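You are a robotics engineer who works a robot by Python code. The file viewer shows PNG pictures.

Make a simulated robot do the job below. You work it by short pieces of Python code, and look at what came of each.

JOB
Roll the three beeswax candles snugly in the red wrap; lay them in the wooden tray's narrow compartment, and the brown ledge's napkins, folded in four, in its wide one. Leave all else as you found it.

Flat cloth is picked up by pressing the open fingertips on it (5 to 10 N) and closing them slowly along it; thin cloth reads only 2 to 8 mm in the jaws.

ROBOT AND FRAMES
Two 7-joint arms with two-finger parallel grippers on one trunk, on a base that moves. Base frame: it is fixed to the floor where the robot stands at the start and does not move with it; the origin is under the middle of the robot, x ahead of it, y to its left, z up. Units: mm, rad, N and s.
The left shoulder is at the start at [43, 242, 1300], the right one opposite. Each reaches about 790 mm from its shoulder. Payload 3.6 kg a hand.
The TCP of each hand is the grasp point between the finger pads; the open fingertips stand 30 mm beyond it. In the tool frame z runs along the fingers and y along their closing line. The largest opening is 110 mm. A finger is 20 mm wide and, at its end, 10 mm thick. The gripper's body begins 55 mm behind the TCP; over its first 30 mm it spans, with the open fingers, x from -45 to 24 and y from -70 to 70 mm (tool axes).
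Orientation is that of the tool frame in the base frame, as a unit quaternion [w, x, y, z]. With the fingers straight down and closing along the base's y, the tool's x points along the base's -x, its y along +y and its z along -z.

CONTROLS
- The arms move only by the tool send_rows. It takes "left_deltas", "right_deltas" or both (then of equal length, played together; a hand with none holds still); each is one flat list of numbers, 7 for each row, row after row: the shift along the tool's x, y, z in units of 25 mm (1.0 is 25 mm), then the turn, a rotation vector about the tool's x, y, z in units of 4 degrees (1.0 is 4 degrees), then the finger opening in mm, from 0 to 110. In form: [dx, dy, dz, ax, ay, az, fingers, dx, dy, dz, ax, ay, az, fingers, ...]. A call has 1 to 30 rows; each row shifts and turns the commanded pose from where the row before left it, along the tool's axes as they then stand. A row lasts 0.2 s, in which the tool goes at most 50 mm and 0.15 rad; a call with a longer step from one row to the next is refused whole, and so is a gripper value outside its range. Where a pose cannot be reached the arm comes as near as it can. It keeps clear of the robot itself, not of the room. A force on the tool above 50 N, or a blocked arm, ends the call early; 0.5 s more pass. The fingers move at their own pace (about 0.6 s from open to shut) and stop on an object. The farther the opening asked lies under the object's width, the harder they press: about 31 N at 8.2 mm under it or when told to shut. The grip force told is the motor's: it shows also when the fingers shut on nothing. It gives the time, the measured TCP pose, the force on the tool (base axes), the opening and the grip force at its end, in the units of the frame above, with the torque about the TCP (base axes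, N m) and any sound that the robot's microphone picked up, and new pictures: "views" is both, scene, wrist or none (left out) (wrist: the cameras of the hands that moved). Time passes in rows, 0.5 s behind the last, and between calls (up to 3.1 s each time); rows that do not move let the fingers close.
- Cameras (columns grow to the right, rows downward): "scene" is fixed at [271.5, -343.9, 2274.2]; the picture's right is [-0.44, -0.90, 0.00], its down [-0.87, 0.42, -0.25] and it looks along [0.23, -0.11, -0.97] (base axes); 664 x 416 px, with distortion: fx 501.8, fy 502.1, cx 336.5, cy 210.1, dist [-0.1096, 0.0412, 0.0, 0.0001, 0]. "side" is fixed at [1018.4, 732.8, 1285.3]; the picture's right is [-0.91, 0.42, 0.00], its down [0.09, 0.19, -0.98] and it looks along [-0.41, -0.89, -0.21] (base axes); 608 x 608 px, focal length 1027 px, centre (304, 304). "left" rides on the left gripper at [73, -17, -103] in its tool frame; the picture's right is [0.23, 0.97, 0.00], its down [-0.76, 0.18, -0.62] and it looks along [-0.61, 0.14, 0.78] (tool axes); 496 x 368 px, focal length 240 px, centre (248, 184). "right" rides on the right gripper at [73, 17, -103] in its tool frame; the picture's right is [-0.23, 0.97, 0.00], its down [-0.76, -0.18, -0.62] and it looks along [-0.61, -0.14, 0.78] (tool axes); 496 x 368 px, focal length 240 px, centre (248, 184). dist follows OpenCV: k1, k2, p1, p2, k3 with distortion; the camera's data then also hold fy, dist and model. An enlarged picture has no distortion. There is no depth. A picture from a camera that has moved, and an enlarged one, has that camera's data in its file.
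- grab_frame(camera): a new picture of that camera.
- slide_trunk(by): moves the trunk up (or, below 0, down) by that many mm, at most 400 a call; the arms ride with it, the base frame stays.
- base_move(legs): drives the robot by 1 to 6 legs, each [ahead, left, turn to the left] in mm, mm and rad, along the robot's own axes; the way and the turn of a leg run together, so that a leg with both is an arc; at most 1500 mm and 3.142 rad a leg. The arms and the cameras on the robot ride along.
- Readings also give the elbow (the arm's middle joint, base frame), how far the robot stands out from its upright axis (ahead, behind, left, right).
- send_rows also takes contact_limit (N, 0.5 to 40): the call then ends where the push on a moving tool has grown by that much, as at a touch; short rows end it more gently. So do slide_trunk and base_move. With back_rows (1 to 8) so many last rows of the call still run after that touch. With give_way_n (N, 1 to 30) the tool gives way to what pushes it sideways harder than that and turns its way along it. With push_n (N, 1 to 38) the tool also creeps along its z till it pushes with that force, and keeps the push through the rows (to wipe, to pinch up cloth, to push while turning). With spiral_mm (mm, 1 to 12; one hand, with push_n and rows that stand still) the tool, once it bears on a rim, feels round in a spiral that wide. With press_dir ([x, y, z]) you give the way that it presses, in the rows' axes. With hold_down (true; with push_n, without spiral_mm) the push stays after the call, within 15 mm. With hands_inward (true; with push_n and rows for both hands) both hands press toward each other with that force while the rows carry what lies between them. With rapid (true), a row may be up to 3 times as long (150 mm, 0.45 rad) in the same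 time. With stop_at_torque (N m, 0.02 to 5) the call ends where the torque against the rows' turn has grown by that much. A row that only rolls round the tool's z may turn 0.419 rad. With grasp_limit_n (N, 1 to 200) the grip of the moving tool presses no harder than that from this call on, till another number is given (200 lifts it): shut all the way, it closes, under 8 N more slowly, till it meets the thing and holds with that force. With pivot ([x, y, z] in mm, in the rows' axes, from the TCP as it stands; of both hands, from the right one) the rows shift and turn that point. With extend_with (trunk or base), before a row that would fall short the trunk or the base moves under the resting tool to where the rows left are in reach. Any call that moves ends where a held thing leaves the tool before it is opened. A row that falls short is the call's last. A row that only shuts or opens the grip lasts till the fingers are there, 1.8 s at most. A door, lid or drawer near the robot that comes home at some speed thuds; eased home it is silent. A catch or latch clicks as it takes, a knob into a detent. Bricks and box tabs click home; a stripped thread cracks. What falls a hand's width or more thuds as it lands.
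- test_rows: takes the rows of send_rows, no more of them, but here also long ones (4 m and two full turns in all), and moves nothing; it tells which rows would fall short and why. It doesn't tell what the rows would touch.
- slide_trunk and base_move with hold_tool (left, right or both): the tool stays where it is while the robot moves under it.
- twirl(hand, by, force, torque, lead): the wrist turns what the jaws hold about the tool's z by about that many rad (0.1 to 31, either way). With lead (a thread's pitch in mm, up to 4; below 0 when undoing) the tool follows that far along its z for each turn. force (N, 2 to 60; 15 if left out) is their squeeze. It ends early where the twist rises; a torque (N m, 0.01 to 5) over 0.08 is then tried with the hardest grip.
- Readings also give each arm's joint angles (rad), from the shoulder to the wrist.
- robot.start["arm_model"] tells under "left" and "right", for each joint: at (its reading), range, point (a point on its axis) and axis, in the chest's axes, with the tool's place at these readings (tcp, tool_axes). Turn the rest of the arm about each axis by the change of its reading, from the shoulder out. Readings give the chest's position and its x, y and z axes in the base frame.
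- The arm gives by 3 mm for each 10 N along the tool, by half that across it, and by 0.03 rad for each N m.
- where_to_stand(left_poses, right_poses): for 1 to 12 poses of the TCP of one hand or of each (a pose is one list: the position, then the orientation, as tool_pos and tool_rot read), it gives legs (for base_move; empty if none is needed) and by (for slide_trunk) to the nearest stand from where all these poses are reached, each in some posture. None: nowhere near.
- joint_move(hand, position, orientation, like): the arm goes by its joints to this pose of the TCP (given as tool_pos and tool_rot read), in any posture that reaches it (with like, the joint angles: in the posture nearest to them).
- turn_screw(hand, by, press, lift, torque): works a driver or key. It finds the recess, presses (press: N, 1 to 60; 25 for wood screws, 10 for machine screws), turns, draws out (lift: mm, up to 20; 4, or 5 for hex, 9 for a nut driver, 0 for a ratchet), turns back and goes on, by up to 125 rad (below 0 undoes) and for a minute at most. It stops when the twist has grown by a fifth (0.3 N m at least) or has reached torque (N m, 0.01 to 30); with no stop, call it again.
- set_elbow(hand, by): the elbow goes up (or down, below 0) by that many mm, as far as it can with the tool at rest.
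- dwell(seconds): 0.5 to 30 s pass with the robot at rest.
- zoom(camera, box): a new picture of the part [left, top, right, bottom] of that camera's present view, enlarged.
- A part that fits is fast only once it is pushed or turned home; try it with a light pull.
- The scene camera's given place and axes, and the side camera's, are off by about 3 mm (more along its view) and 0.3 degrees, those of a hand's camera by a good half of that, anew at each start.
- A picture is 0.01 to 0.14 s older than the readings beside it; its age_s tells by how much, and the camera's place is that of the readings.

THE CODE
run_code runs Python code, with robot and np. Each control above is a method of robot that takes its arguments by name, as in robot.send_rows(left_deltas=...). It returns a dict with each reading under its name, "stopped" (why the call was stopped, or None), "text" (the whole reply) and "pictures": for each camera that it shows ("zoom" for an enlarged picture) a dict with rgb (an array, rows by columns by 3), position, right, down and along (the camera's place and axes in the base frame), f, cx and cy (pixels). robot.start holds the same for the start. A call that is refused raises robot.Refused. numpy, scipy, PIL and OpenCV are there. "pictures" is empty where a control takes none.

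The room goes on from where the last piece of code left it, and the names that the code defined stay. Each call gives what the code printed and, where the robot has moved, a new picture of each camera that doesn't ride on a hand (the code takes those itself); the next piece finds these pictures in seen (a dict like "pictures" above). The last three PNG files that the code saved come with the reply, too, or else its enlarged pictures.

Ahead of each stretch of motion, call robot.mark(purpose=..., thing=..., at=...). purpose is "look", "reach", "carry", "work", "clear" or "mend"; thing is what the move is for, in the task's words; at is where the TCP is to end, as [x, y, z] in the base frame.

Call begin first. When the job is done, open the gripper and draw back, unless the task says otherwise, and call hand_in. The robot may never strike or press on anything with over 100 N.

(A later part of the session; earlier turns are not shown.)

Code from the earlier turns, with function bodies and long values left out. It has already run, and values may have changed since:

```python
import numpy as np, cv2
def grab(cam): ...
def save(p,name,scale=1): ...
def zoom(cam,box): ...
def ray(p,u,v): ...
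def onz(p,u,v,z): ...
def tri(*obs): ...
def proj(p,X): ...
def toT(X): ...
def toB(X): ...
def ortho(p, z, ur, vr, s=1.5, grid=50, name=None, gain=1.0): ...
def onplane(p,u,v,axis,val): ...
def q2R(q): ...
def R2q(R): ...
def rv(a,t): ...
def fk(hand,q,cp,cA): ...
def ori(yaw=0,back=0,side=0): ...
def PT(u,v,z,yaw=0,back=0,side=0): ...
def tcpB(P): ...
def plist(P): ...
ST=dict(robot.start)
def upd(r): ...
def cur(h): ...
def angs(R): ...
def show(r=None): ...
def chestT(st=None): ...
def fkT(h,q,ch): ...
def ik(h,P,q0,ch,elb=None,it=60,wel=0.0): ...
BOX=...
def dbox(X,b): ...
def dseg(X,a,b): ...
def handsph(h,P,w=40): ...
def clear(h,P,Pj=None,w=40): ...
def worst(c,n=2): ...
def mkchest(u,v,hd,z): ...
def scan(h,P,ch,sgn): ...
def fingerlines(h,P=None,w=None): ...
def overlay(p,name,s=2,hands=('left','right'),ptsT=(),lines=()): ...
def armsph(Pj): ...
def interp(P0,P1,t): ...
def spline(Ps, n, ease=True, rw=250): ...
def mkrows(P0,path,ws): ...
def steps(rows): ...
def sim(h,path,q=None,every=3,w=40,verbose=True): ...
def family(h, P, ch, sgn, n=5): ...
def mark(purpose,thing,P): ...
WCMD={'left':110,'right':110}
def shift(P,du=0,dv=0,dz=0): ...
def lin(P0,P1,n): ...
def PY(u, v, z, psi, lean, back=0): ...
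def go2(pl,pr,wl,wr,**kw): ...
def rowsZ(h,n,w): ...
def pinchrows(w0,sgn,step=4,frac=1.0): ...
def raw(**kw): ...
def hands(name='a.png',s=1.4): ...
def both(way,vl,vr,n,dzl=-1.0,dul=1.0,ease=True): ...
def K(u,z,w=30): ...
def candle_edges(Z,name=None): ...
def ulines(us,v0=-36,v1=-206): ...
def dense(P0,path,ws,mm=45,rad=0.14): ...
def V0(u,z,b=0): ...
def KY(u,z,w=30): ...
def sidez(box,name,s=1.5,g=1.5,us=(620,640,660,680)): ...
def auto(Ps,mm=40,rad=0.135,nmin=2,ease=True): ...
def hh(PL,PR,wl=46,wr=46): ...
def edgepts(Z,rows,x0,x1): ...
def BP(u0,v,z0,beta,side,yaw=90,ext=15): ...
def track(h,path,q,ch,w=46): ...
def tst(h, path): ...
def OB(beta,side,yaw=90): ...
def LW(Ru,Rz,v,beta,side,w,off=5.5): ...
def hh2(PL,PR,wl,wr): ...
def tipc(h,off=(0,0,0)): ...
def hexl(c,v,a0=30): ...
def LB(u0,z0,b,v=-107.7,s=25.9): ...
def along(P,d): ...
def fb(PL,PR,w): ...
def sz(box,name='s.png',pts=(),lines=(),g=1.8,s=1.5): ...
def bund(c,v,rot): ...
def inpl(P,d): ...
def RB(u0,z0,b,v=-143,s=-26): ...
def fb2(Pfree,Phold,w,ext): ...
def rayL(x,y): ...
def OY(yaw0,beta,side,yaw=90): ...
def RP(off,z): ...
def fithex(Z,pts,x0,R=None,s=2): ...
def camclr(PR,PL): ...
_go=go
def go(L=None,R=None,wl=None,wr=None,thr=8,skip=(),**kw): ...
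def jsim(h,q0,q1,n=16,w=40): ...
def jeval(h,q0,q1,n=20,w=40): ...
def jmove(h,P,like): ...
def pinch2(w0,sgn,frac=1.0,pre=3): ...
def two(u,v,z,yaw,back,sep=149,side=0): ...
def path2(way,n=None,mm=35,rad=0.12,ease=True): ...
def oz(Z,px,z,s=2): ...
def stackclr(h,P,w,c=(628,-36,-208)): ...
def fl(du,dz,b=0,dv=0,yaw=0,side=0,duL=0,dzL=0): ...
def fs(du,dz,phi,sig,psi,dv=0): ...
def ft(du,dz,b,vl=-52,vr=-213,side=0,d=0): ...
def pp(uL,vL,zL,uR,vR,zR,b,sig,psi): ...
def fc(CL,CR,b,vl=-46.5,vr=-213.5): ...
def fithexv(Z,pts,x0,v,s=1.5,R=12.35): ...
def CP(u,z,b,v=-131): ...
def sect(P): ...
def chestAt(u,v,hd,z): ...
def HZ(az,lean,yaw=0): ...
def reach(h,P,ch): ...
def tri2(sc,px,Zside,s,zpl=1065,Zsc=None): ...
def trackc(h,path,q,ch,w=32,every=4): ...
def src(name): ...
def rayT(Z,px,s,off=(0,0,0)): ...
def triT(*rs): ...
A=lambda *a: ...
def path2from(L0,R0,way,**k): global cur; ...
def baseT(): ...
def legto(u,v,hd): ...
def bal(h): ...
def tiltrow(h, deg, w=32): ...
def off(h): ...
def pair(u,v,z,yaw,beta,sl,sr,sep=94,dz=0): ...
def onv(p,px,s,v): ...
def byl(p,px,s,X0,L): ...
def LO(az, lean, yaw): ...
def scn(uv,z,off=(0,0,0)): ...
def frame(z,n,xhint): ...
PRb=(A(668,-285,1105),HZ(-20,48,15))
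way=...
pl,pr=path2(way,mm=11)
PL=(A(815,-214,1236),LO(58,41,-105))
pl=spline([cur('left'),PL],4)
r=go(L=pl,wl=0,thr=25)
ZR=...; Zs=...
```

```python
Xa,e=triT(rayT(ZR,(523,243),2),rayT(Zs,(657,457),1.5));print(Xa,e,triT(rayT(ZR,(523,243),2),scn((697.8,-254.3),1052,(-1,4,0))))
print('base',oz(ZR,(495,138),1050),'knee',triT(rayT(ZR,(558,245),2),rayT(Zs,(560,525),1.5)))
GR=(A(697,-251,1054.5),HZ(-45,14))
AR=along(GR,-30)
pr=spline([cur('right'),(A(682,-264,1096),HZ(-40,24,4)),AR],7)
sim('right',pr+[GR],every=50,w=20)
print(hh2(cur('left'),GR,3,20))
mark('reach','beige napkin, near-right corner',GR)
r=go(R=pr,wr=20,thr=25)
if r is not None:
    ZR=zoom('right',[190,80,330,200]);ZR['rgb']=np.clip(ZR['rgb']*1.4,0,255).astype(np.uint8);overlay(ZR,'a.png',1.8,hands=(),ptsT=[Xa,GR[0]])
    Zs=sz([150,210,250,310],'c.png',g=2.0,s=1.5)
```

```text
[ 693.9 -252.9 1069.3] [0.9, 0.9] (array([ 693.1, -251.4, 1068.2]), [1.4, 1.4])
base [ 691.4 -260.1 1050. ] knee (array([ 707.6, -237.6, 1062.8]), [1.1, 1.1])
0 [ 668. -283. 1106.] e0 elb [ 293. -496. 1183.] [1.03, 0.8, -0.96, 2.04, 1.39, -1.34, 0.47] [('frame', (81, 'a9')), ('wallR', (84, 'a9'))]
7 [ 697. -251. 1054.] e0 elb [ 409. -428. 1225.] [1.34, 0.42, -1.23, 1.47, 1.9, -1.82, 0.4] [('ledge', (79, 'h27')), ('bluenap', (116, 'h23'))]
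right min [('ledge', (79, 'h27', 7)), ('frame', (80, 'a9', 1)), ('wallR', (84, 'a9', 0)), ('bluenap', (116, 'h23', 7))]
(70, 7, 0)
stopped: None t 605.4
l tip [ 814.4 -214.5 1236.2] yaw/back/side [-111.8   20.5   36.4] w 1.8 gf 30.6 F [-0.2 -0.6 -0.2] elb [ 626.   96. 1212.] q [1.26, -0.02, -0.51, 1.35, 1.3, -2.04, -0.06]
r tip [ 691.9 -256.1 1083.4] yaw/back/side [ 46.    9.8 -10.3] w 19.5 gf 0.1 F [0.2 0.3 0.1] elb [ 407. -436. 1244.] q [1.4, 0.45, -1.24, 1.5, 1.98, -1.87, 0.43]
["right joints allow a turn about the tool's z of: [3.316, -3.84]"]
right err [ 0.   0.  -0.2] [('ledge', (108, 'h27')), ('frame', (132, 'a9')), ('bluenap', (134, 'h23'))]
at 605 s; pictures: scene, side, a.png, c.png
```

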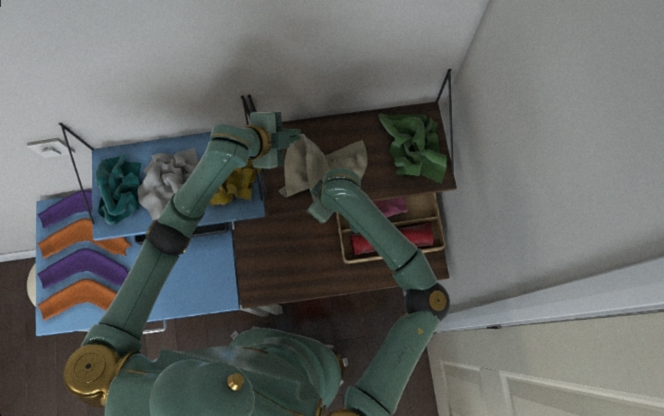

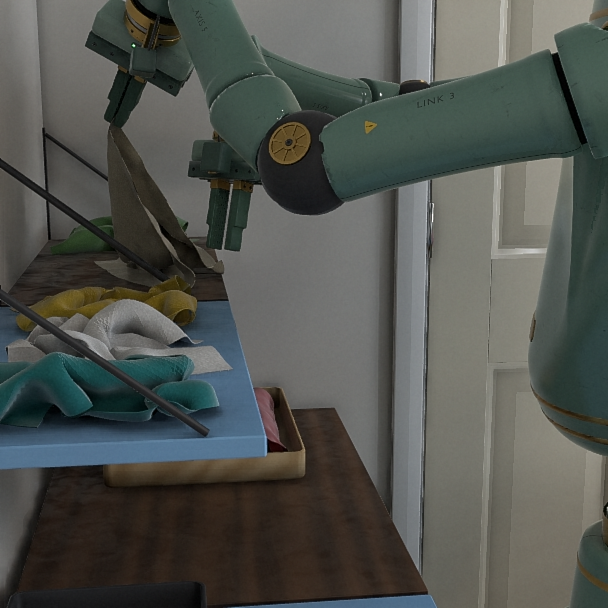

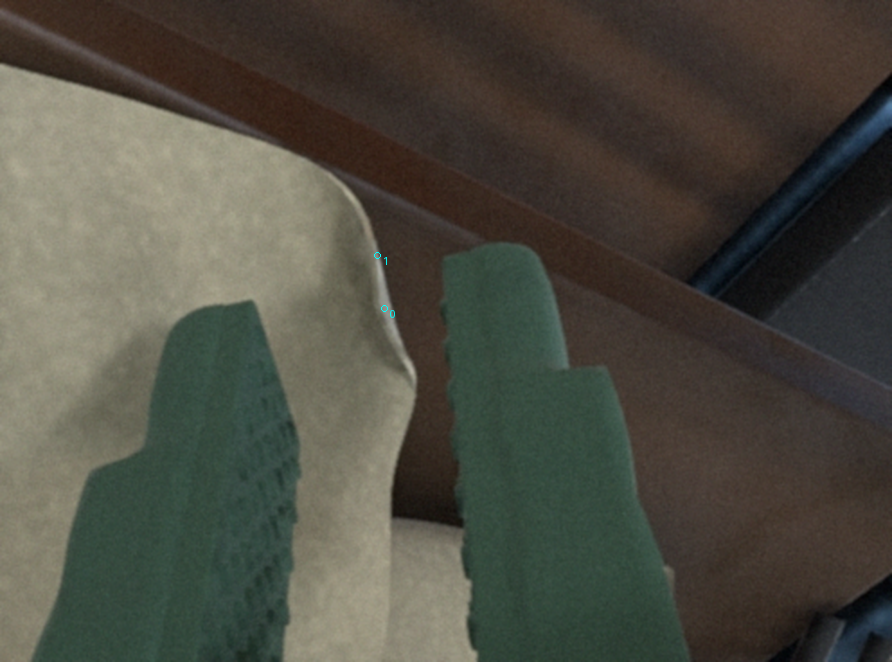

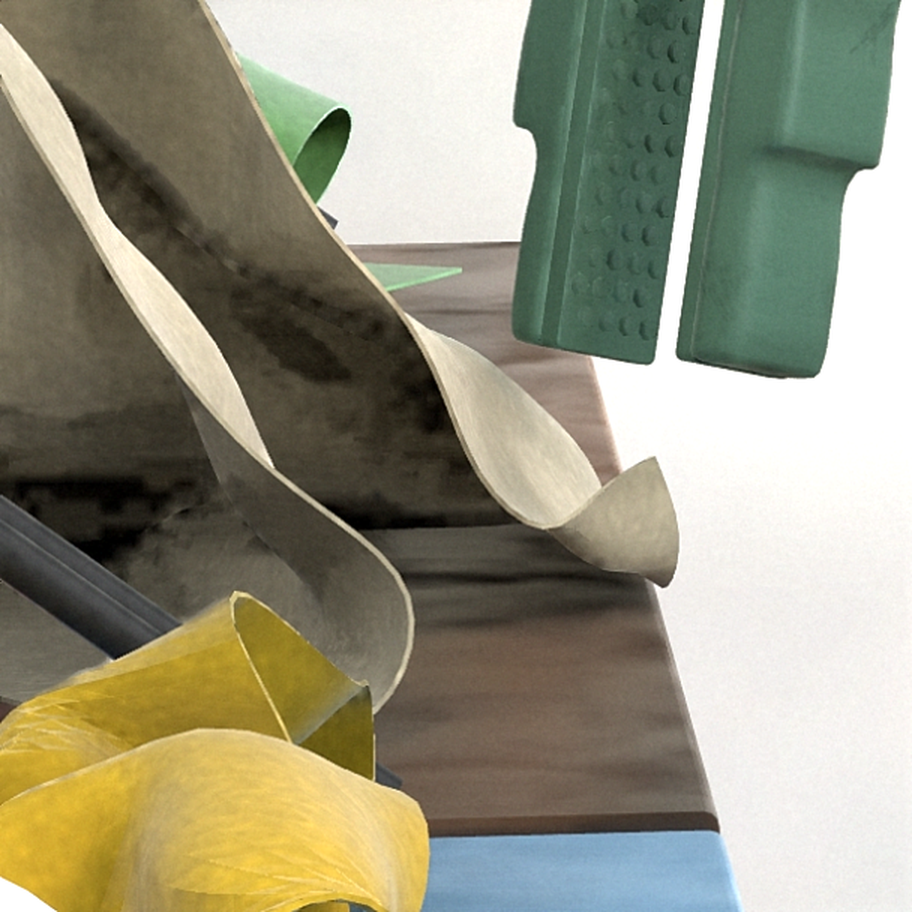

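```python
GR=(A(696,-250.5,1054.5),HZ(-45,14))
r=go(R=spline([cur('right'),GR],4),wr=15,skip=('ledge',))
ZR=zoom('right',[190,80,330,200]);ZR['rgb']=np.clip(ZR['rgb']*1.4,0,255).astype(np.uint8);overlay(ZR,'a.png',1.8,hands=())
Zs=sz([170,225,250,305],'c.png',g=2.0,s=1.3)
```

```text
stopped: None t 606.7
l tip [ 814.6 -214.3 1236.1] yaw/back/side [-111.8   20.5   36.4] w 1.8 gf 30.5 F [-0.3 -0.6 -0.2] elb [ 626.   96. 1212.] q [1.26, -0.02, -0.51, 1.35, 1.3, -2.04, -0.06]
r tip [ 695.8 -251.  1054.4] yaw/back/side [ 46.    9.8 -10.3] w 14.5 gf 0.0 F [0.3 0.4 0.2] elb [ 408. -430. 1227.] q [1.35, 0.43, -1.24, 1.48, 1.9, -1.81, 0.39]
["right joints allow a turn about the tool's z of: [3.316, -3.491]"]
right err [-0.2 -0.5 -0.1] [('ledge', (79, 'h27')), ('bluenap', (117, 'h23')), ('frame', (139, 'a9'))]
at 607 s; pictures: scene, side, a.png, c.png
```

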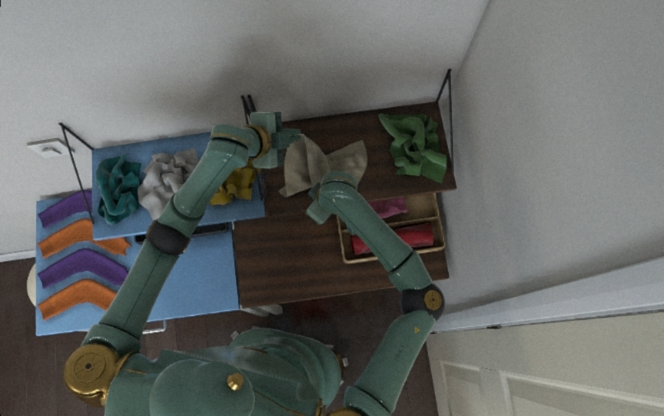

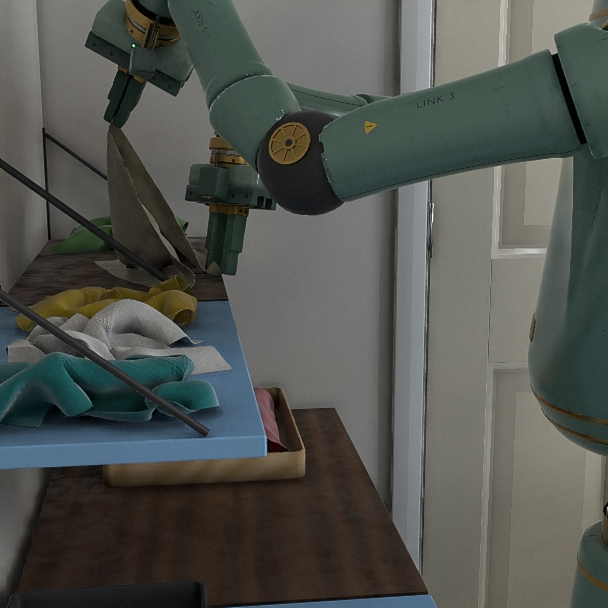

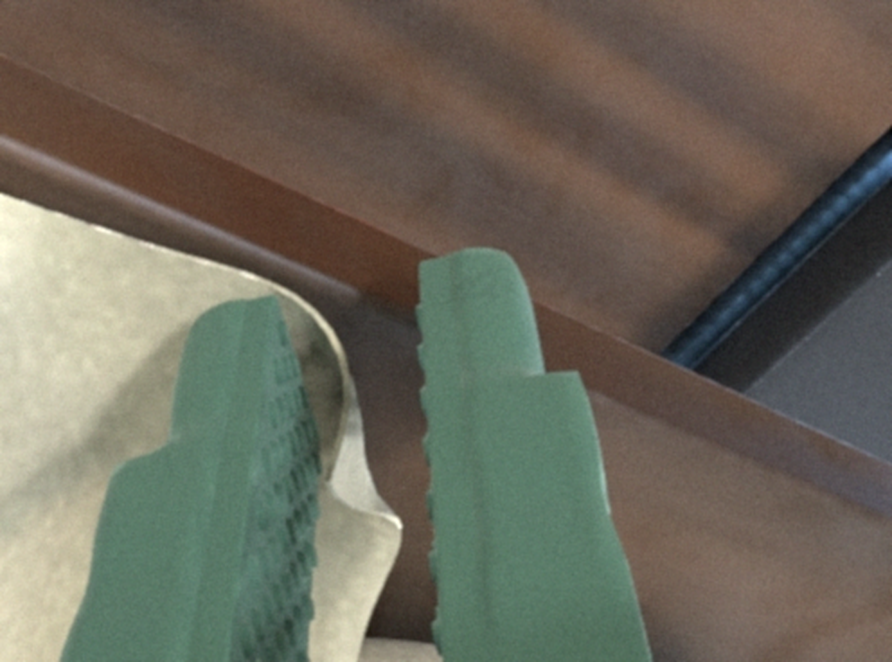

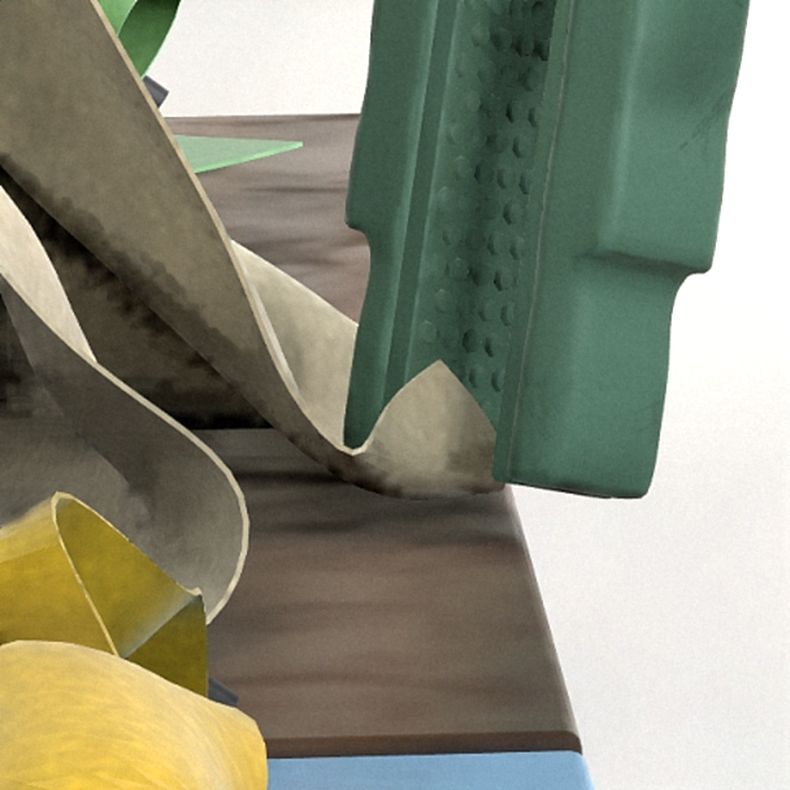

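```python
P0=cur('right');inw=P0[1][:,1]*np.sign(P0[1][:,1]@A(1,-1,0))
P1=(P0[0]+2*inw+A(0,0,-1.2),P0[1]);P2=(P0[0]+4.5*inw+A(0,0,-1.2),P0[1])
r=_go(R=[P1,P2,P2,P2],wr=[12,0,0,0])
print(ST['right_grip_width'])
Zs=sz([170,225,250,305],'c.png',g=2.0,s=1.2)
ZR=zoom('right',[190,80,330,200]);ZR['rgb']=np.clip(ZR['rgb']*1.2,0,255).astype(np.uint8);overlay(ZR,'a.png',1.6,hands=())
```

```text
stopped: None t 607.5
l tip [ 814.5 -214.2 1236.1] yaw/back/side [-111.8   20.5   36.4] w 1.8 gf 30.5 F [-0.3 -0.4 -0.1] elb [ 626.   96. 1212.] q [1.26, -0.02, -0.51, 1.35, 1.3, -2.04, -0.06]
r tip [ 699.2 -253.6 1053.7] yaw/back/side [ 46.1   9.7 -10.4] w 1.5 gf 30.8 F [0.  0.5 1.8] elb [ 410. -428. 1227.] q [1.35, 0.42, -1.24, 1.45, 1.9, -1.81, 0.38]
["right joints allow a turn about the tool's z of: [3.316, -3.491]"]
right err [0.2 0.6 0.5] [('ledge', (78, 'h27')), ('bluenap', (118, 'h23')), ('frame', (140, 'a9'))]
1.5
at 608 s; pictures: scene, side, c.png, a.png
```

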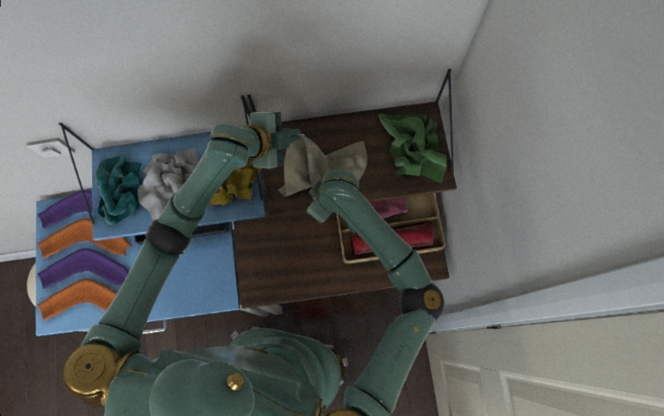

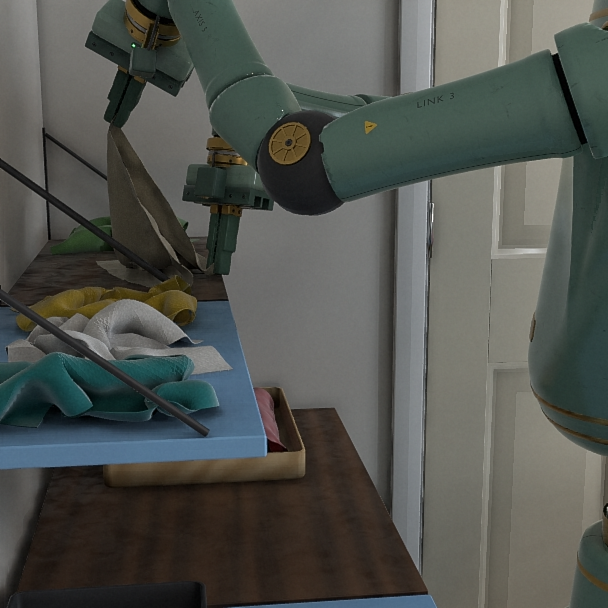

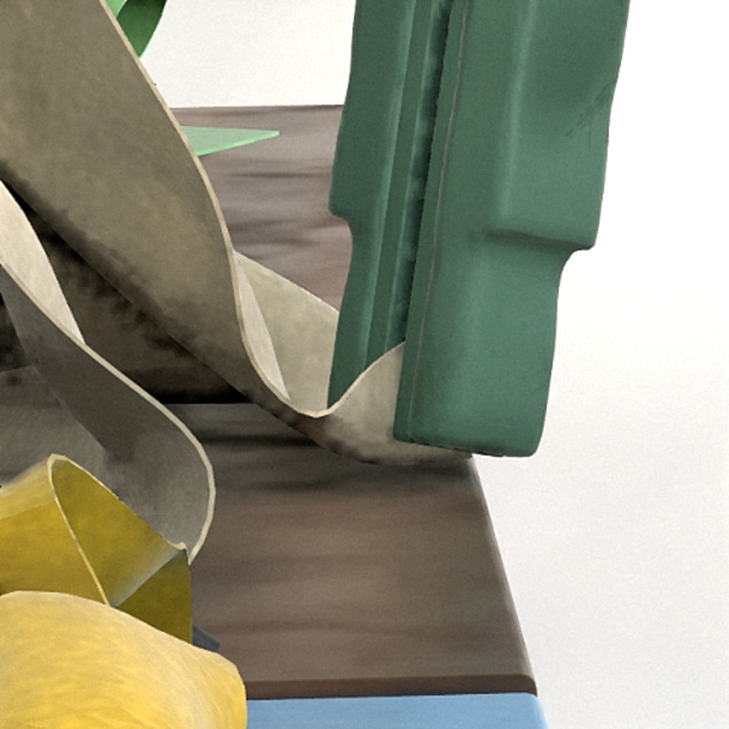

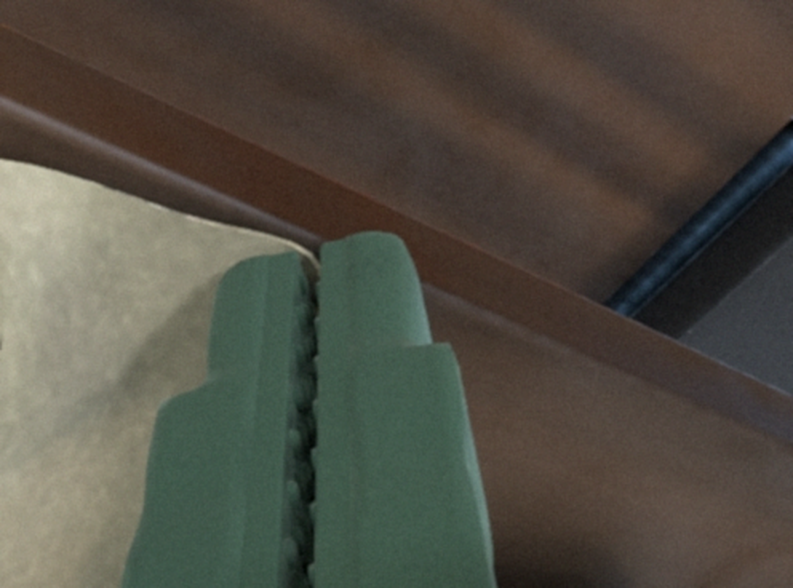

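```python
for n in ['go','_go','path2','spline','auto','HZ','LO','OB','OY','ori','sim','trackc','legto','mark','sz','hands','pair','cur','show','worst','clear','BOX']:
    try:
        print(n, ':', src(n) if n!='BOX' else BOX)
    except Exception as e:
        print(n,'ERR',e)
```

```text
go : def go(L=None,R=None,wl=None,wr=None,thr=8,skip=(),**kw):
    for h,path,w in(('left',L,wl),('right',R,wr)):
        if path is None: continue
        ww=ST[h+'_grip_width'] if w is None else float(np.max(w))
        q=np.array(ST[h+'_joint angles']);ch=chestT();c0=clear(h,cur(h),fkT(h,q,ch)[2],ww);bad={}
        for i,P in enumerate(path):
            q,e,Pj=ik(h,P,q,ch)
            for k,v in clear(h,P,Pj,ww).items():
                if k not in skip and v[0]<min(thr,c0[k][0]-1) and (k not in bad or v[0]<bad[k][0]):bad[k]=(v[0],v[1],i)
        if bad: print('NOT SENT, clearance',h,bad);return None
    return _go(L=L,R=R,wl=wl,wr=wr,**kw)

_go : None
path2 : def path2(way,n=None,mm=35,rad=0.12,ease=True):
    L=[cur('left')]+[w[0] for w in way];R=[cur('right')]+[w[1] for w in way]
    from scipy.interpolate import PchipInterpolator
    d=[max(np.linalg.norm(b[0]-a[0]),np.linalg.norm(f[0]-e[0]),250*np.linalg.norm(Rot.from_matrix(b[1]@a[1].T).as_rotvec()),250*np.linalg.norm(Rot.from_matrix(f[1]@e[1].T).as_rotvec()),1e-3) for a,b,e,f in zip(L,L[1:],R,R[1:])]
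    s=np.r_[0,np.cumsum(d)]
    def mk(Ps,n):
        pos=PchipInterpolator(s,np.array([p[0] for p in Ps]));sl=Slerp(s,Rot.from_matrix([p[1] for p in Ps]))
        t=np.arange(1,n+1)/n
        if ease:t=0.5*t+0.5*(0.5-0.5*np.cos(np.pi*t))
        return [(pos(x),sl(x).as_matrix()) for x in np.clip(t*s[-1],0,s[-1])]
    k=n or 2
    while True:
        pl,pr=mk(L,k),mk(R,k);a=steps(mkrows(L[0],pl,0));b=steps(mkrows(R[0],pr,0))
        if n or(max(a[0],b[0])<=mm and max(a[1],b[1])<=rad): return pl,pr
        k+=1

spline : def spline(Ps,n,ease=True,rw=250):
    # smooth path through the way poses, n steps
    from scipy.interpolate import PchipInterpolator
    d=[max(np.linalg.norm(b[0]-a[0]),rw*np.linalg.norm(Rot.from_matrix(b[1]@a[1].T).as_rotvec()),1e-3) for a,b in zip(Ps,Ps[1:])]
    s=np.r_[0,np.cumsum(d)];pos=PchipInterpolator(s,np.array([p[0] for p in Ps]));sl=Slerp(s,Rot.from_matrix([p[1] for p in Ps]))
    t=np.arange(1,n+1)/n
    if ease:t=0.5*t+0.5*(0.5-0.5*np.cos(np.pi*t))
    t=np.clip(t*s[-1],0,s[-1])
    return [(pos(x),sl(x).as_matrix()) for x in t]

auto : def auto(Ps,mm=40,rad=0.135,nmin=2,ease=True):
    n=nmin
    while True:
        p=spline(Ps,n,ease=ease);s=steps(mkrows(Ps[0],p,0))
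        if s[0]<=mm and s[1]<=rad: return p
        n+=1

HZ : def HZ(az,lean,yaw=0): return rv([0,0,1],-np.radians(az))@OB(lean,0,yaw)

LO : def LO(az,lean,yaw): # lean toward azimuth az (wrist near-left for az>0), heading yaw
    ax=A(np.sin(np.radians(az)),np.cos(np.radians(az)),0)
    return rv(list(ax),-np.radians(lean))@rv([0,0,1],np.radians(yaw))@R0T

OB : def OB(beta,side,yaw=90):
    r=np.radians;return rv([0,1,0],-r(beta))@rv([1,0,0],-r(side))@rv([0,0,1],r(yaw))@R0T

OY : def OY(yaw0,beta,side,yaw=90): return rv([0,0,1],np.radians(yaw0))@OB(beta,side,yaw)

ori : def ori(yaw=0,back=0,side=0):
    r=np.radians
    return rv([1,0,0],-r(side))@rv([0,1,0],-r(back))@rv([0,0,1],r(yaw))@R0T

sim : def sim(h,path,q=None,every=3,w=40,verbose=True):
    q=np.array(ST[h+'_joint angles']) if q is None else q;ch=chestT();mn={}
    for i,P in enumerate(path):
        q,e,Pj=ik(h,P,q,ch);c=clear(h,P,Pj,w)
        for k,v in c.items():
            if k not in mn or v[0]<mn[k][0]:mn[k]=(v[0],v[1],i)
        if verbose and(i%every==0 or i==len(path)-1):print(i,P[0].round(),'e%.0f'%e,'elb',Pj[3].round(),np.round(q,2).tolist(),worst(c))
    print(h,'min',worst(mn,4));return q

trackc : def trackc(h,path,q,ch,w=32,every=4):
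    mn={}
    for i,P in enumerate(path):
        q,e,Pj=ik(h,P,q,ch);c=clear(h,P,Pj,w)
        for k,v in c.items():
            if k not in mn or v[0]<mn[k][0]:mn[k]=(v[0],v[1],i)
        if every and(i%every==0 or i==len(path)-1):print(i,P[0].round(),'e%.0f'%e,'elb',Pj[3].round(),np.round(q,2).tolist())
    print(h,'min',worst(mn,3));return q

legto : def legto(u,v,hd):
    u0,v0,h0=baseT();th=np.radians(hd-h0);d=rv([0,0,1],-np.radians(h0)-th/2)[:2,:2]@A(u-u0,v-v0)
    if abs(th)>1e-3:d=d/(np.sin(th/2)/(th/2))
    return [float(d[0]),float(d[1]),float(th)]

mark : def mark(purpose,thing,P): robot.mark(purpose=purpose,thing=thing,at=[float(x) for x in tcpB(P)[0]])

sz : def sz(box,name='s.png',pts=(),lines=(),g=1.8,s=1.5):
    Zs=zoom('side',box);Zs['rgb']=np.clip(Zs['rgb']*g,0,255).astype(np.uint8);overlay(Zs,name,s,hands=(),ptsT=pts,lines=lines);return Zs

hands : def hands(name='a.png',s=1.4): save(np.hstack([grab('left')['rgb'],grab('right')['rgb']]),name,s)

pair : def pair(u,v,z,yaw,beta,sl,sr,sep=94,dz=0):
    c=A(u,v,z);e=A(np.cos(np.radians(yaw)),np.sin(np.radians(yaw)),0)
    Rz=rv([0,0,1],np.radians(yaw+90))
    return (c-e*sep/2+OF2+A(0,0,dz),Rz@OB(beta,sl,-90)),(c+e*sep/2,Rz@OB(beta,sr,90))

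cur : def cur(h):
    R=RT.T@q2R(ST[h+'_tool_rot']);return (toT(ST[h+'_tool_pos'])+30*R[:,2],R)

show : def show(r=None):
    if r is not None:
        upd(r);print('stopped:',r.get('stopped'),'t',r.get('time'))
        for k in r:
            if 'sound' in k or 'short' in k: print(k,r[k])
    for h in('left','right'):
        p,R=cur(h)
        print(h[0],'tip',p,'yaw/back/side',angs(R),'w',ST[h+'_grip_width'],'gf',ST[h+'_finger_force'],'F',toT(ST[h+'_force']),'elb',toT(ST[h+'_elbow']).round(),'q',np.round(ST[h+'_joint angles'],2).tolist())

worst : def worst(c,n=2): return sorted(c.items(),key=lambda kv:kv[1][0])[:n]

clear : def clear(h,P,Pj=None,w=40):
    X,r=handsph(h,P,w);nh=len(r)
    if Pj is not None:
        X2,r2=armsph(Pj);X=np.vstack([X,X2]);r=np.r_[r,r2]
    out={}
    for k,b in BOX.items():
        d=dbox(X,b)-r;i=d.argmin();out[k]=(round(d[i]),'h%d'%i if i<nh else 'a%d'%(i-nh))
    d=np.min([dseg(X,a,b) for a,b in RODS],0)-r-4;i=d.argmin();out['rod']=(round(d[i]),'h%d'%i if i<nh else 'a%d'%(i-nh))
    return out

BOX : {'ledge': ([691, -609, 1031], [945, 334, 1047]), 'table': ([494, -613, 725], [931, 665, 755]), 'wallR': ([-600, -700, 0], [1000, -633, 2500]), 'wallB': ([942, -700, 0], [1100, 900, 2500]), 'tray': ([580, -611, 755], [870, -300, 800]), 'bin': ([728, 45, 755], [915, 345, 800]), 'frame': ([340, -700, 0], [396, -621, 2500]), 'roll': ([600, -590, 755], [665, -325, 812]), 'bluenap': ([700, -108, 1047], [930, 334, 1112])}
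at 608 s; pictures: none, as the robot has not moved
```

```python
show()
print(baseT(), chestT())
save(grab('scene')['rgb'],'a.png',1.6)
save(np.clip(grab('side')['rgb']*1.6,0,255).astype(np.uint8),'b.png',1.4)
hands('c.png')
import inspect
for n in ['ortho','oz','overlay','zoom','save','raw','pinch2','pinchrows','bal','off','tiltrow','ik','chestAt','chestT','lin','along','shift','path2from','mkrows','handsph','armsph','rayT','scn','triT','frame','angs','hh','hh2','reach']:
    try: print(src(n))
    except Exception as e: print(n,'ERR',e)
```

```text
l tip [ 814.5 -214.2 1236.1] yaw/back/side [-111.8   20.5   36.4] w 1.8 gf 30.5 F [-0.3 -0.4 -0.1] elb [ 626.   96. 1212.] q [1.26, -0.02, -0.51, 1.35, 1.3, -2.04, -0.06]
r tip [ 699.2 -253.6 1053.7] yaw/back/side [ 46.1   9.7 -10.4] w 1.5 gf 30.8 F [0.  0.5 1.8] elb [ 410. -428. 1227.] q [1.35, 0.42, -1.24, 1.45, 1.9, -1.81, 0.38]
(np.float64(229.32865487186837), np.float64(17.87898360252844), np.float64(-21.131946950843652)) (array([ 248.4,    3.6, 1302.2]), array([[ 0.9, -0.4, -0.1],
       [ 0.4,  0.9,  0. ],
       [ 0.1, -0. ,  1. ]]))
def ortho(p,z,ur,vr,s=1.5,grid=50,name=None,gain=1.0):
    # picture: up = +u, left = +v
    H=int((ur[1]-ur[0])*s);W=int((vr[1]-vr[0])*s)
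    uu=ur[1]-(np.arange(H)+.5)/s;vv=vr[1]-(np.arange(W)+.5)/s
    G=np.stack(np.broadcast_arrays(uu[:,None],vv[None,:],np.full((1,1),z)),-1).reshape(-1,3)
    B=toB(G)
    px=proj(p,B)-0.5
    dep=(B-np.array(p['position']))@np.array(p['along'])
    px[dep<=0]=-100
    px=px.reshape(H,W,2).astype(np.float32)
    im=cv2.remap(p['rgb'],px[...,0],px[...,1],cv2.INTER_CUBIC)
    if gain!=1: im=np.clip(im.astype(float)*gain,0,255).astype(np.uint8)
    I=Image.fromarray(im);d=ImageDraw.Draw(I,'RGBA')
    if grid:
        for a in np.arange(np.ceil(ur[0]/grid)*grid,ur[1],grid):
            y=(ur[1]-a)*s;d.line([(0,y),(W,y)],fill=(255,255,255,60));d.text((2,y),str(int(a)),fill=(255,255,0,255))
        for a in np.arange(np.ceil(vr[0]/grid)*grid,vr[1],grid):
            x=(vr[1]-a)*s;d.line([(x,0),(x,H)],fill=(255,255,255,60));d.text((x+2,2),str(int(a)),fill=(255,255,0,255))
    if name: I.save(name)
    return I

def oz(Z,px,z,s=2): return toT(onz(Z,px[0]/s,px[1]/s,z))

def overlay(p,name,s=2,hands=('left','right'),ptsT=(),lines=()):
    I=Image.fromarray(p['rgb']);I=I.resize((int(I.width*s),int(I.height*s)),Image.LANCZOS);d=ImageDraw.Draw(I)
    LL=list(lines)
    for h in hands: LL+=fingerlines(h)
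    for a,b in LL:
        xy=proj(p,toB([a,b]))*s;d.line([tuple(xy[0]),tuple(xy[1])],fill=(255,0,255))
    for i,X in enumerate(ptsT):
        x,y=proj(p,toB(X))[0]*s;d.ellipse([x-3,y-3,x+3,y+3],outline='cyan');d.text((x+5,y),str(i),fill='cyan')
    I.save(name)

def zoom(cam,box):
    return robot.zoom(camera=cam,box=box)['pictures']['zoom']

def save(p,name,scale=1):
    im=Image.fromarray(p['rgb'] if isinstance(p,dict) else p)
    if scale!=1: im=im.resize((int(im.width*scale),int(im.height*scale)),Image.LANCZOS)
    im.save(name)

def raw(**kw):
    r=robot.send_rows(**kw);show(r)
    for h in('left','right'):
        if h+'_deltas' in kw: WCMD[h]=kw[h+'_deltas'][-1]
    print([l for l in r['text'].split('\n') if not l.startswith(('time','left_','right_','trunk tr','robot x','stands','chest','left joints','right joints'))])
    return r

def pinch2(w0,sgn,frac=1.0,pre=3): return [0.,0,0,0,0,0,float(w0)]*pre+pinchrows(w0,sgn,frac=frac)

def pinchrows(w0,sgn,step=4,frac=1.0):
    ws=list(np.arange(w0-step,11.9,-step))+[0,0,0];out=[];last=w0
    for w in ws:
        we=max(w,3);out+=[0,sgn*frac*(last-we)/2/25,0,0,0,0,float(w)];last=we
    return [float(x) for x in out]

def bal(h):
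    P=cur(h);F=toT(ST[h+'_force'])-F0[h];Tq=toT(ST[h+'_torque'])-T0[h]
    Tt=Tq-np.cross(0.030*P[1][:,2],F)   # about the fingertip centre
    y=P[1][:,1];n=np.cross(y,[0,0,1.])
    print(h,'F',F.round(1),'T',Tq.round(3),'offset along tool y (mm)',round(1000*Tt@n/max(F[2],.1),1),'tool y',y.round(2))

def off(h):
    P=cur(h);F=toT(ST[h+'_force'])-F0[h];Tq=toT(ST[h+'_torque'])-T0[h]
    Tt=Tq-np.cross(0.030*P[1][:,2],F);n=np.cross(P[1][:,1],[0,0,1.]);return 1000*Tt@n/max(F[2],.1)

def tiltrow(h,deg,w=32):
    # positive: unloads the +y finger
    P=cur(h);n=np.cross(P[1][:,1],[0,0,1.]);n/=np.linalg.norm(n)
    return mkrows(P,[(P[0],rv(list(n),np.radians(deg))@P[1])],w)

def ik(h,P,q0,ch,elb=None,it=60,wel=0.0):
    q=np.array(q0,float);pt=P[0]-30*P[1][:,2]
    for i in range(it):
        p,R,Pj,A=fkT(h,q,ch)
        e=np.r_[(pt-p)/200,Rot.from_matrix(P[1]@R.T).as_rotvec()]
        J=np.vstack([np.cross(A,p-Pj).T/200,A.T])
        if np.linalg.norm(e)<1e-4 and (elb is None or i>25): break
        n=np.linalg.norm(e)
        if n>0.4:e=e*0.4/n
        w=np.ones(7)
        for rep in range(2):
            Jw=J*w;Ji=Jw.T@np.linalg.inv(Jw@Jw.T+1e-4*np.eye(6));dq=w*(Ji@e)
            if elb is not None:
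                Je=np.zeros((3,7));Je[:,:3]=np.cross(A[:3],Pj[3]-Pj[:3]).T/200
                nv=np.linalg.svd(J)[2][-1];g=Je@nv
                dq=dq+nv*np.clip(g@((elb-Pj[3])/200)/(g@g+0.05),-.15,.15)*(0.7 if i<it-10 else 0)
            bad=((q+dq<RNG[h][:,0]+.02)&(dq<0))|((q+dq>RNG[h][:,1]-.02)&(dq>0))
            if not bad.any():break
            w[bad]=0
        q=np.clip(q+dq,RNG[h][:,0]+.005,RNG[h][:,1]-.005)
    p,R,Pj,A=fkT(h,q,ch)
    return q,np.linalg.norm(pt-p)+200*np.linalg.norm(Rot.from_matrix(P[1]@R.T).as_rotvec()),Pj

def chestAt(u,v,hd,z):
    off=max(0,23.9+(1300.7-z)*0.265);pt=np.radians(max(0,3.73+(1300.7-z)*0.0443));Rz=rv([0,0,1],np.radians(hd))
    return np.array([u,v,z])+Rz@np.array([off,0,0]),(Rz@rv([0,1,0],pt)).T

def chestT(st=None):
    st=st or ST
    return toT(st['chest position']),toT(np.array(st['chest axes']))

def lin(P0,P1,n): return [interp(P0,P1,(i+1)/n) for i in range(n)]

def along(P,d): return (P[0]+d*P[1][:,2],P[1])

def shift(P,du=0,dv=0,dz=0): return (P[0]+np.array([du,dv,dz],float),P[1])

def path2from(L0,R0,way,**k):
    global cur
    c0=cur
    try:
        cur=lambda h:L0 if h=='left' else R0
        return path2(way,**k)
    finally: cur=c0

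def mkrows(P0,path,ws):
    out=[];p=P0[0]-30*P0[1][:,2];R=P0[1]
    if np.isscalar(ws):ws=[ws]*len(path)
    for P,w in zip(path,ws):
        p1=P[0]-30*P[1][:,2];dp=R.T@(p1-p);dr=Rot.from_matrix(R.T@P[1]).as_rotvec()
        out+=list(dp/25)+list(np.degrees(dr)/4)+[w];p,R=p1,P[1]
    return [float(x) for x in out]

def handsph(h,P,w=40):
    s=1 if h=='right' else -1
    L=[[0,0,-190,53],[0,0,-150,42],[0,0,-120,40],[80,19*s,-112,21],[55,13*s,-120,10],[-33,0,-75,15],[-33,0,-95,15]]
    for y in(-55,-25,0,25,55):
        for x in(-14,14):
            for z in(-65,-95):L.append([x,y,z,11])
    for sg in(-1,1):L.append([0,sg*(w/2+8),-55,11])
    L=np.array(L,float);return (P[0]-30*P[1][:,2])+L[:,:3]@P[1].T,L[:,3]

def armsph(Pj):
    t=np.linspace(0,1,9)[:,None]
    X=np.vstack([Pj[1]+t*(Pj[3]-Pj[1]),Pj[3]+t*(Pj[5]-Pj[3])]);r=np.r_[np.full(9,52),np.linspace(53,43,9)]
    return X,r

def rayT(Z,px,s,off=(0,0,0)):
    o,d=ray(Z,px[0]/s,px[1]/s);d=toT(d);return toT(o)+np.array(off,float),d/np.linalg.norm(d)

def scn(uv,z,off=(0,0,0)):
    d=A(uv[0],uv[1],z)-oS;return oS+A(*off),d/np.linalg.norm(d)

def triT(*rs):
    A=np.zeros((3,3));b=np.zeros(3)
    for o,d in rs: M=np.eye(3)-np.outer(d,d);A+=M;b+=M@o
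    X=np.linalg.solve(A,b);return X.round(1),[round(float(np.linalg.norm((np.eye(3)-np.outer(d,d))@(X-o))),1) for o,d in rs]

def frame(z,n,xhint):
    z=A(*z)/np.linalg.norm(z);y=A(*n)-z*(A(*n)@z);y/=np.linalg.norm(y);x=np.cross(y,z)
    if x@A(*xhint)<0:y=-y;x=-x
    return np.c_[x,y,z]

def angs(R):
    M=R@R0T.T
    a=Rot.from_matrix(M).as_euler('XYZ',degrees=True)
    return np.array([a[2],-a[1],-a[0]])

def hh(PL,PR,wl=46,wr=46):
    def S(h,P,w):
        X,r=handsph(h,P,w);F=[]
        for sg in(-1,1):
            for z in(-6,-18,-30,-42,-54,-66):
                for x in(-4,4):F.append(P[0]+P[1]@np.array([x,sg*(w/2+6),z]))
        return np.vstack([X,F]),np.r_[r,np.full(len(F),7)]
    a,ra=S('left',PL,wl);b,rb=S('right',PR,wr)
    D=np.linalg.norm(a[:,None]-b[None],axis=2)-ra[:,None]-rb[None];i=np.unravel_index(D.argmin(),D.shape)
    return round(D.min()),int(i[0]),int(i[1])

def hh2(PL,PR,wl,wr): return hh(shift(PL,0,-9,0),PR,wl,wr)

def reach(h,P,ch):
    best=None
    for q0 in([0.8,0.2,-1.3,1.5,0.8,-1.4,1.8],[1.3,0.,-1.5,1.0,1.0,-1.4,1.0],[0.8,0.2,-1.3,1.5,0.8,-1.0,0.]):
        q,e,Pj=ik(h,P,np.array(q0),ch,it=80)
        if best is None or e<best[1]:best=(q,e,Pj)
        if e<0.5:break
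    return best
at 608 s; pictures: a.png, b.png, c.png
```

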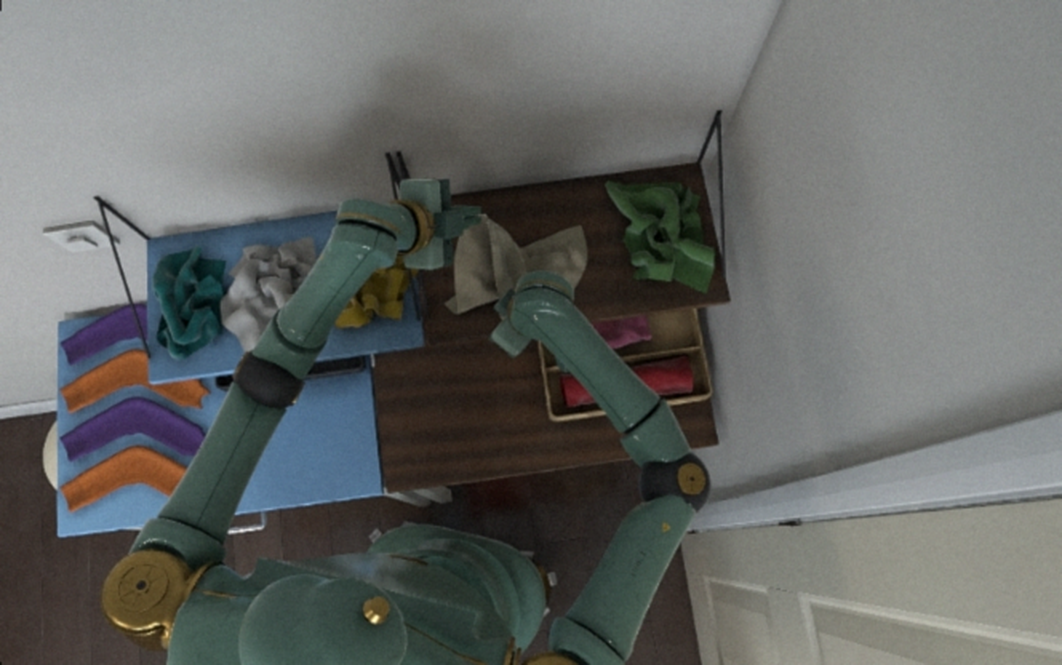

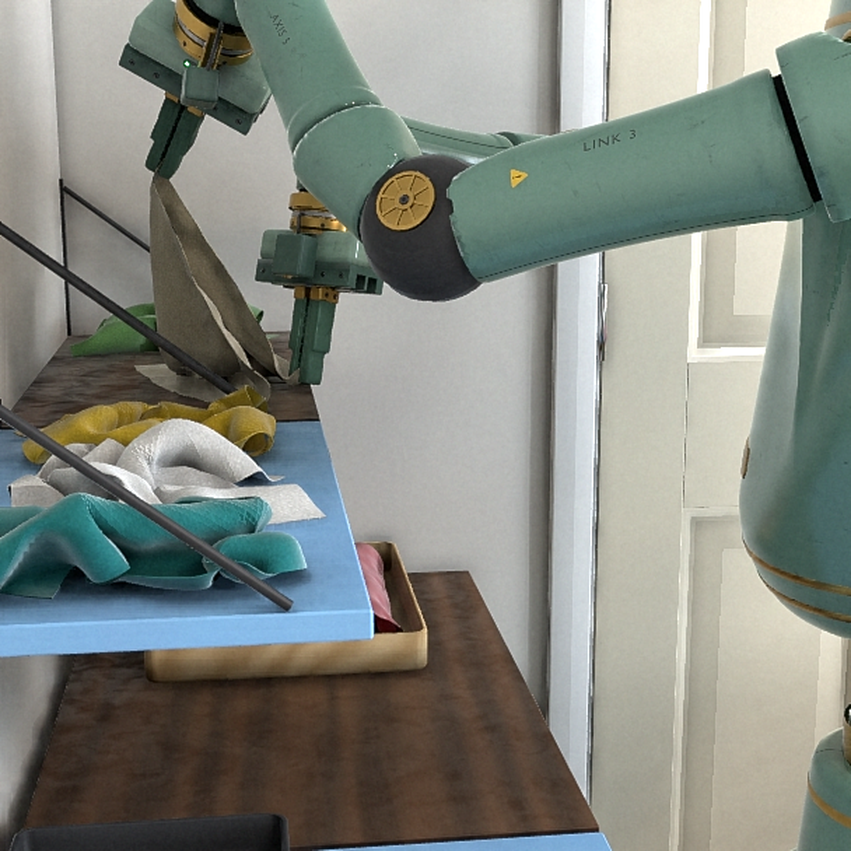

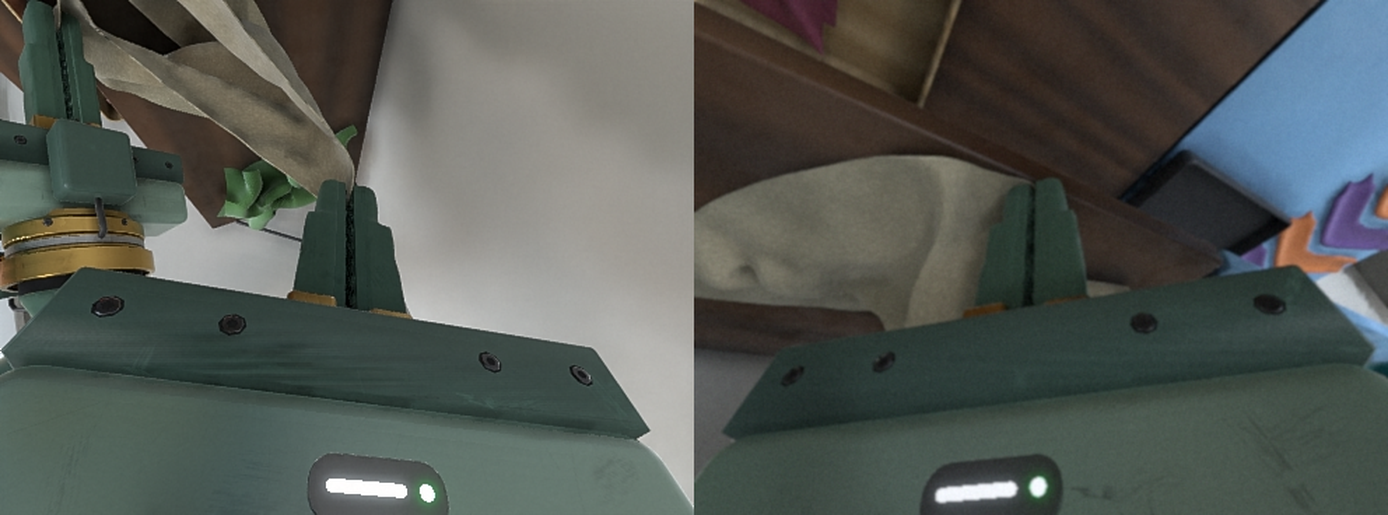

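```python
way=[((A(792,-202,1226),LO(62,38,-101)),(A(694,-285,1085),OB(10,-14,57))),
((A(742,-186,1202),LO(68,34,-97)),(A(675,-350,1130),OB(10,-20,74))),
((A(672,-174,1170),OB(10,29,-92)),(A(640,-388,1148),OB(10,-25,86))),
((A(600,-166,1140),OB(8,28,-90)),(A(595,-388,1138),OB(8,-27,90)))]
pl,pr=path2(way,mm=30,rad=0.1);print(len(pl))
print([round(np.linalg.norm(a[0]-b[0])) for a,b in zip(pl,pr)])
print([hh(a,b,2,2)[0] for a,b in zip(pl,pr)])
ql=sim('left',pl,w=2);qr=sim('right',pr,w=2)
t=robot.test_rows(left_deltas=mkrows(cur('left'),pl,0),right_deltas=mkrows(cur('right'),pr,0));print(t['text'][:600])
print(WCMD)
```

```text
15
[213, 205, 197, 189, 183, 184, 190, 199, 209, 217, 218, 219, 220, 221, 222]
[87, 97, 102, 106, 118, 138, 161, 180, 192, 200, 201, 203, 204, 206, 207]
0 [ 811. -212. 1235.] e0 elb [ 626.   97. 1210.] [1.26, -0.02, -0.5, 1.36, 1.32, -2.06, -0.03] [('bluenap', (70, 'a9')), ('wallB', (99, 'h25'))]
3 [ 789. -201. 1225.] e0 elb [ 625.  102. 1199.] [1.22, -0.0, -0.5, 1.43, 1.43, -2.18, 0.14] [('bluenap', (62, 'a9')), ('ledge', (113, 'a9'))]
6 [ 745. -187. 1203.] e0 elb [ 621.  115. 1178.] [1.15, 0.04, -0.54, 1.6, 1.62, -2.34, 0.42] [('bluenap', (50, 'a9')), ('ledge', (95, 'a9'))]
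9 [ 679. -175. 1173.] e0 elb [ 618.  135. 1157.] [1.08, 0.1, -0.66, 1.82, 1.78, -2.43, 0.74] [('bluenap', (40, 'a9')), ('ledge', (79, 'a9'))]
12 [ 624. -168. 1150.] e0 elb [ 614.  147. 1144.] [1.04, 0.14, -0.78, 1.99, 1.83, -2.43, 0.96] [('bluenap', (38, 'a9')), ('ledge', (71, 'a9'))]
14 [ 600. -166. 1140.] e0 elb [ 612.  150. 1140.] [1.03, 0.15, -0.83, 2.05, 1.83, -2.42, 1.05] [('bluenap', (39, 'a9')), ('ledge', (68, 'a9'))]
left min [('bluenap', (38, 'a9', 11)), ('ledge', (68, 'a9', 14)), ('wallB', (99, 'h25', 0)), ('rod', (141, 'h25', 2))]
0 [ 699. -259. 1060.] e0 elb [ 407. -431. 1228.] [1.35, 0.44, -1.22, 1.45, 1.92, -1.82, 0.31] [('ledge', (84, 'h27')), ('bluenap', (127, 'h23'))]
3 [ 693. -289. 1088.] e0 elb [ 393. -448. 1236.] [1.36, 0.51, -1.15, 1.44, 2.03, -1.88, 0.05] [('ledge', (112, 'h27')), ('frame', (120, 'a9'))]
6 [ 676. -347. 1129.] e0 elb [ 368. -473. 1248.] [1.38, 0.62, -1.03, 1.38, 2.22, -2.0, -0.3] [('frame', (95, 'a9')), ('wallR', (107, 'a9'))]
9 [ 644. -387. 1148.] e0 elb [ 337. -495. 1248.] [1.35, 0.73, -0.95, 1.39, 2.37, -2.08, -0.55] [('frame', (73, 'a9')), ('wallR', (85, 'a9'))]
12 [ 611. -388. 1144.] e0 elb [ 309. -508. 1243.] [1.3, 0.83, -0.93, 1.5, 2.44, -2.08, -0.58] [('frame', (64, 'a10')), ('wallR', (72, 'a9'))]
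14 [ 595. -388. 1138.] e0 elb [ 295. -513. 1239.] [1.26, 0.87, -0.91, 1.56, 2.45, -2.07, -0.6] [('frame', (60, 'a10')), ('wallR', (67, 'a9'))]
right min [('frame', (60, 'a10', 14)), ('wallR', (67, 'a9', 14)), ('ledge', (84, 'h27', 0)), ('bluenap', (127, 'h23', 0))]
every row is in reach
{'left': 0.0, 'right': 0.0}
at 608 s; pictures: scene, side
```

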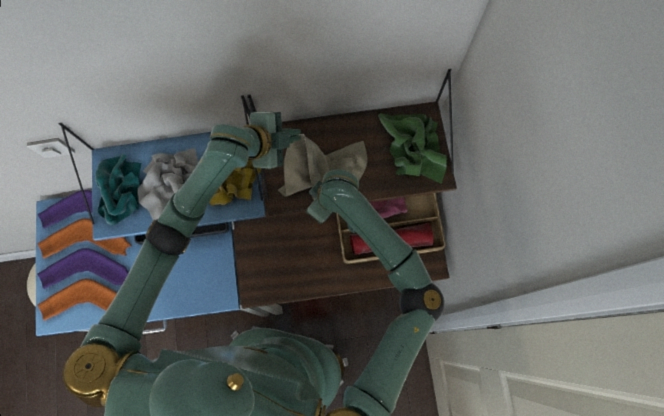

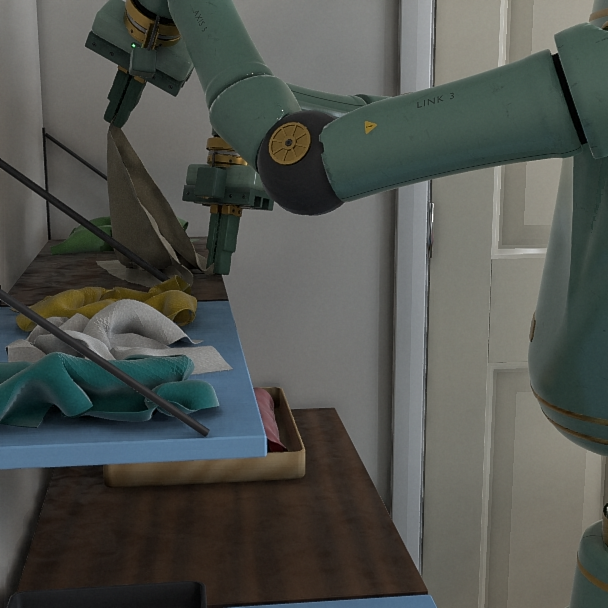

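```python
mark('carry','beige napkin',pr[-1])
r=go(L=pl,R=pr,wl=0,wr=0)
hands('c.png')
```

```text
stopped: None t 611.0
l tip [ 600.2 -165.2 1140.2] yaw/back/side [-93.9   6.8  28.4] w 1.8 gf 31.4 F [-0.1 -0.3 -0.2] elb [ 613.  151. 1139.] q [1.03, 0.15, -0.83, 2.06, 1.84, -2.42, 1.05]
r tip [ 594.2 -386.9 1137.8] yaw/back/side [ 93.4   7.3 -27.2] w 1.5 gf 31.3 F [0.4 0.1 0. ] elb [ 293. -514. 1239.] q [1.26, 0.88, -0.92, 1.57, 2.45, -2.06, -0.6]
["left joints allow a turn about the tool's z of: [4.189, -2.094]", "right joints allow a turn about the tool's z of: [4.189, -2.967]"]
left err [0.2 0.8 0.2] [('bluenap', (38, 'a9')), ('ledge', (68, 'a9')), ('rod', (177, 'a9'))]
right err [-0.8  1.1 -0.2] [('frame', (59, 'a10')), ('wallR', (66, 'a9')), ('ledge', (173, 'h9'))]
at 611 s; pictures: scene, side, c.png
```

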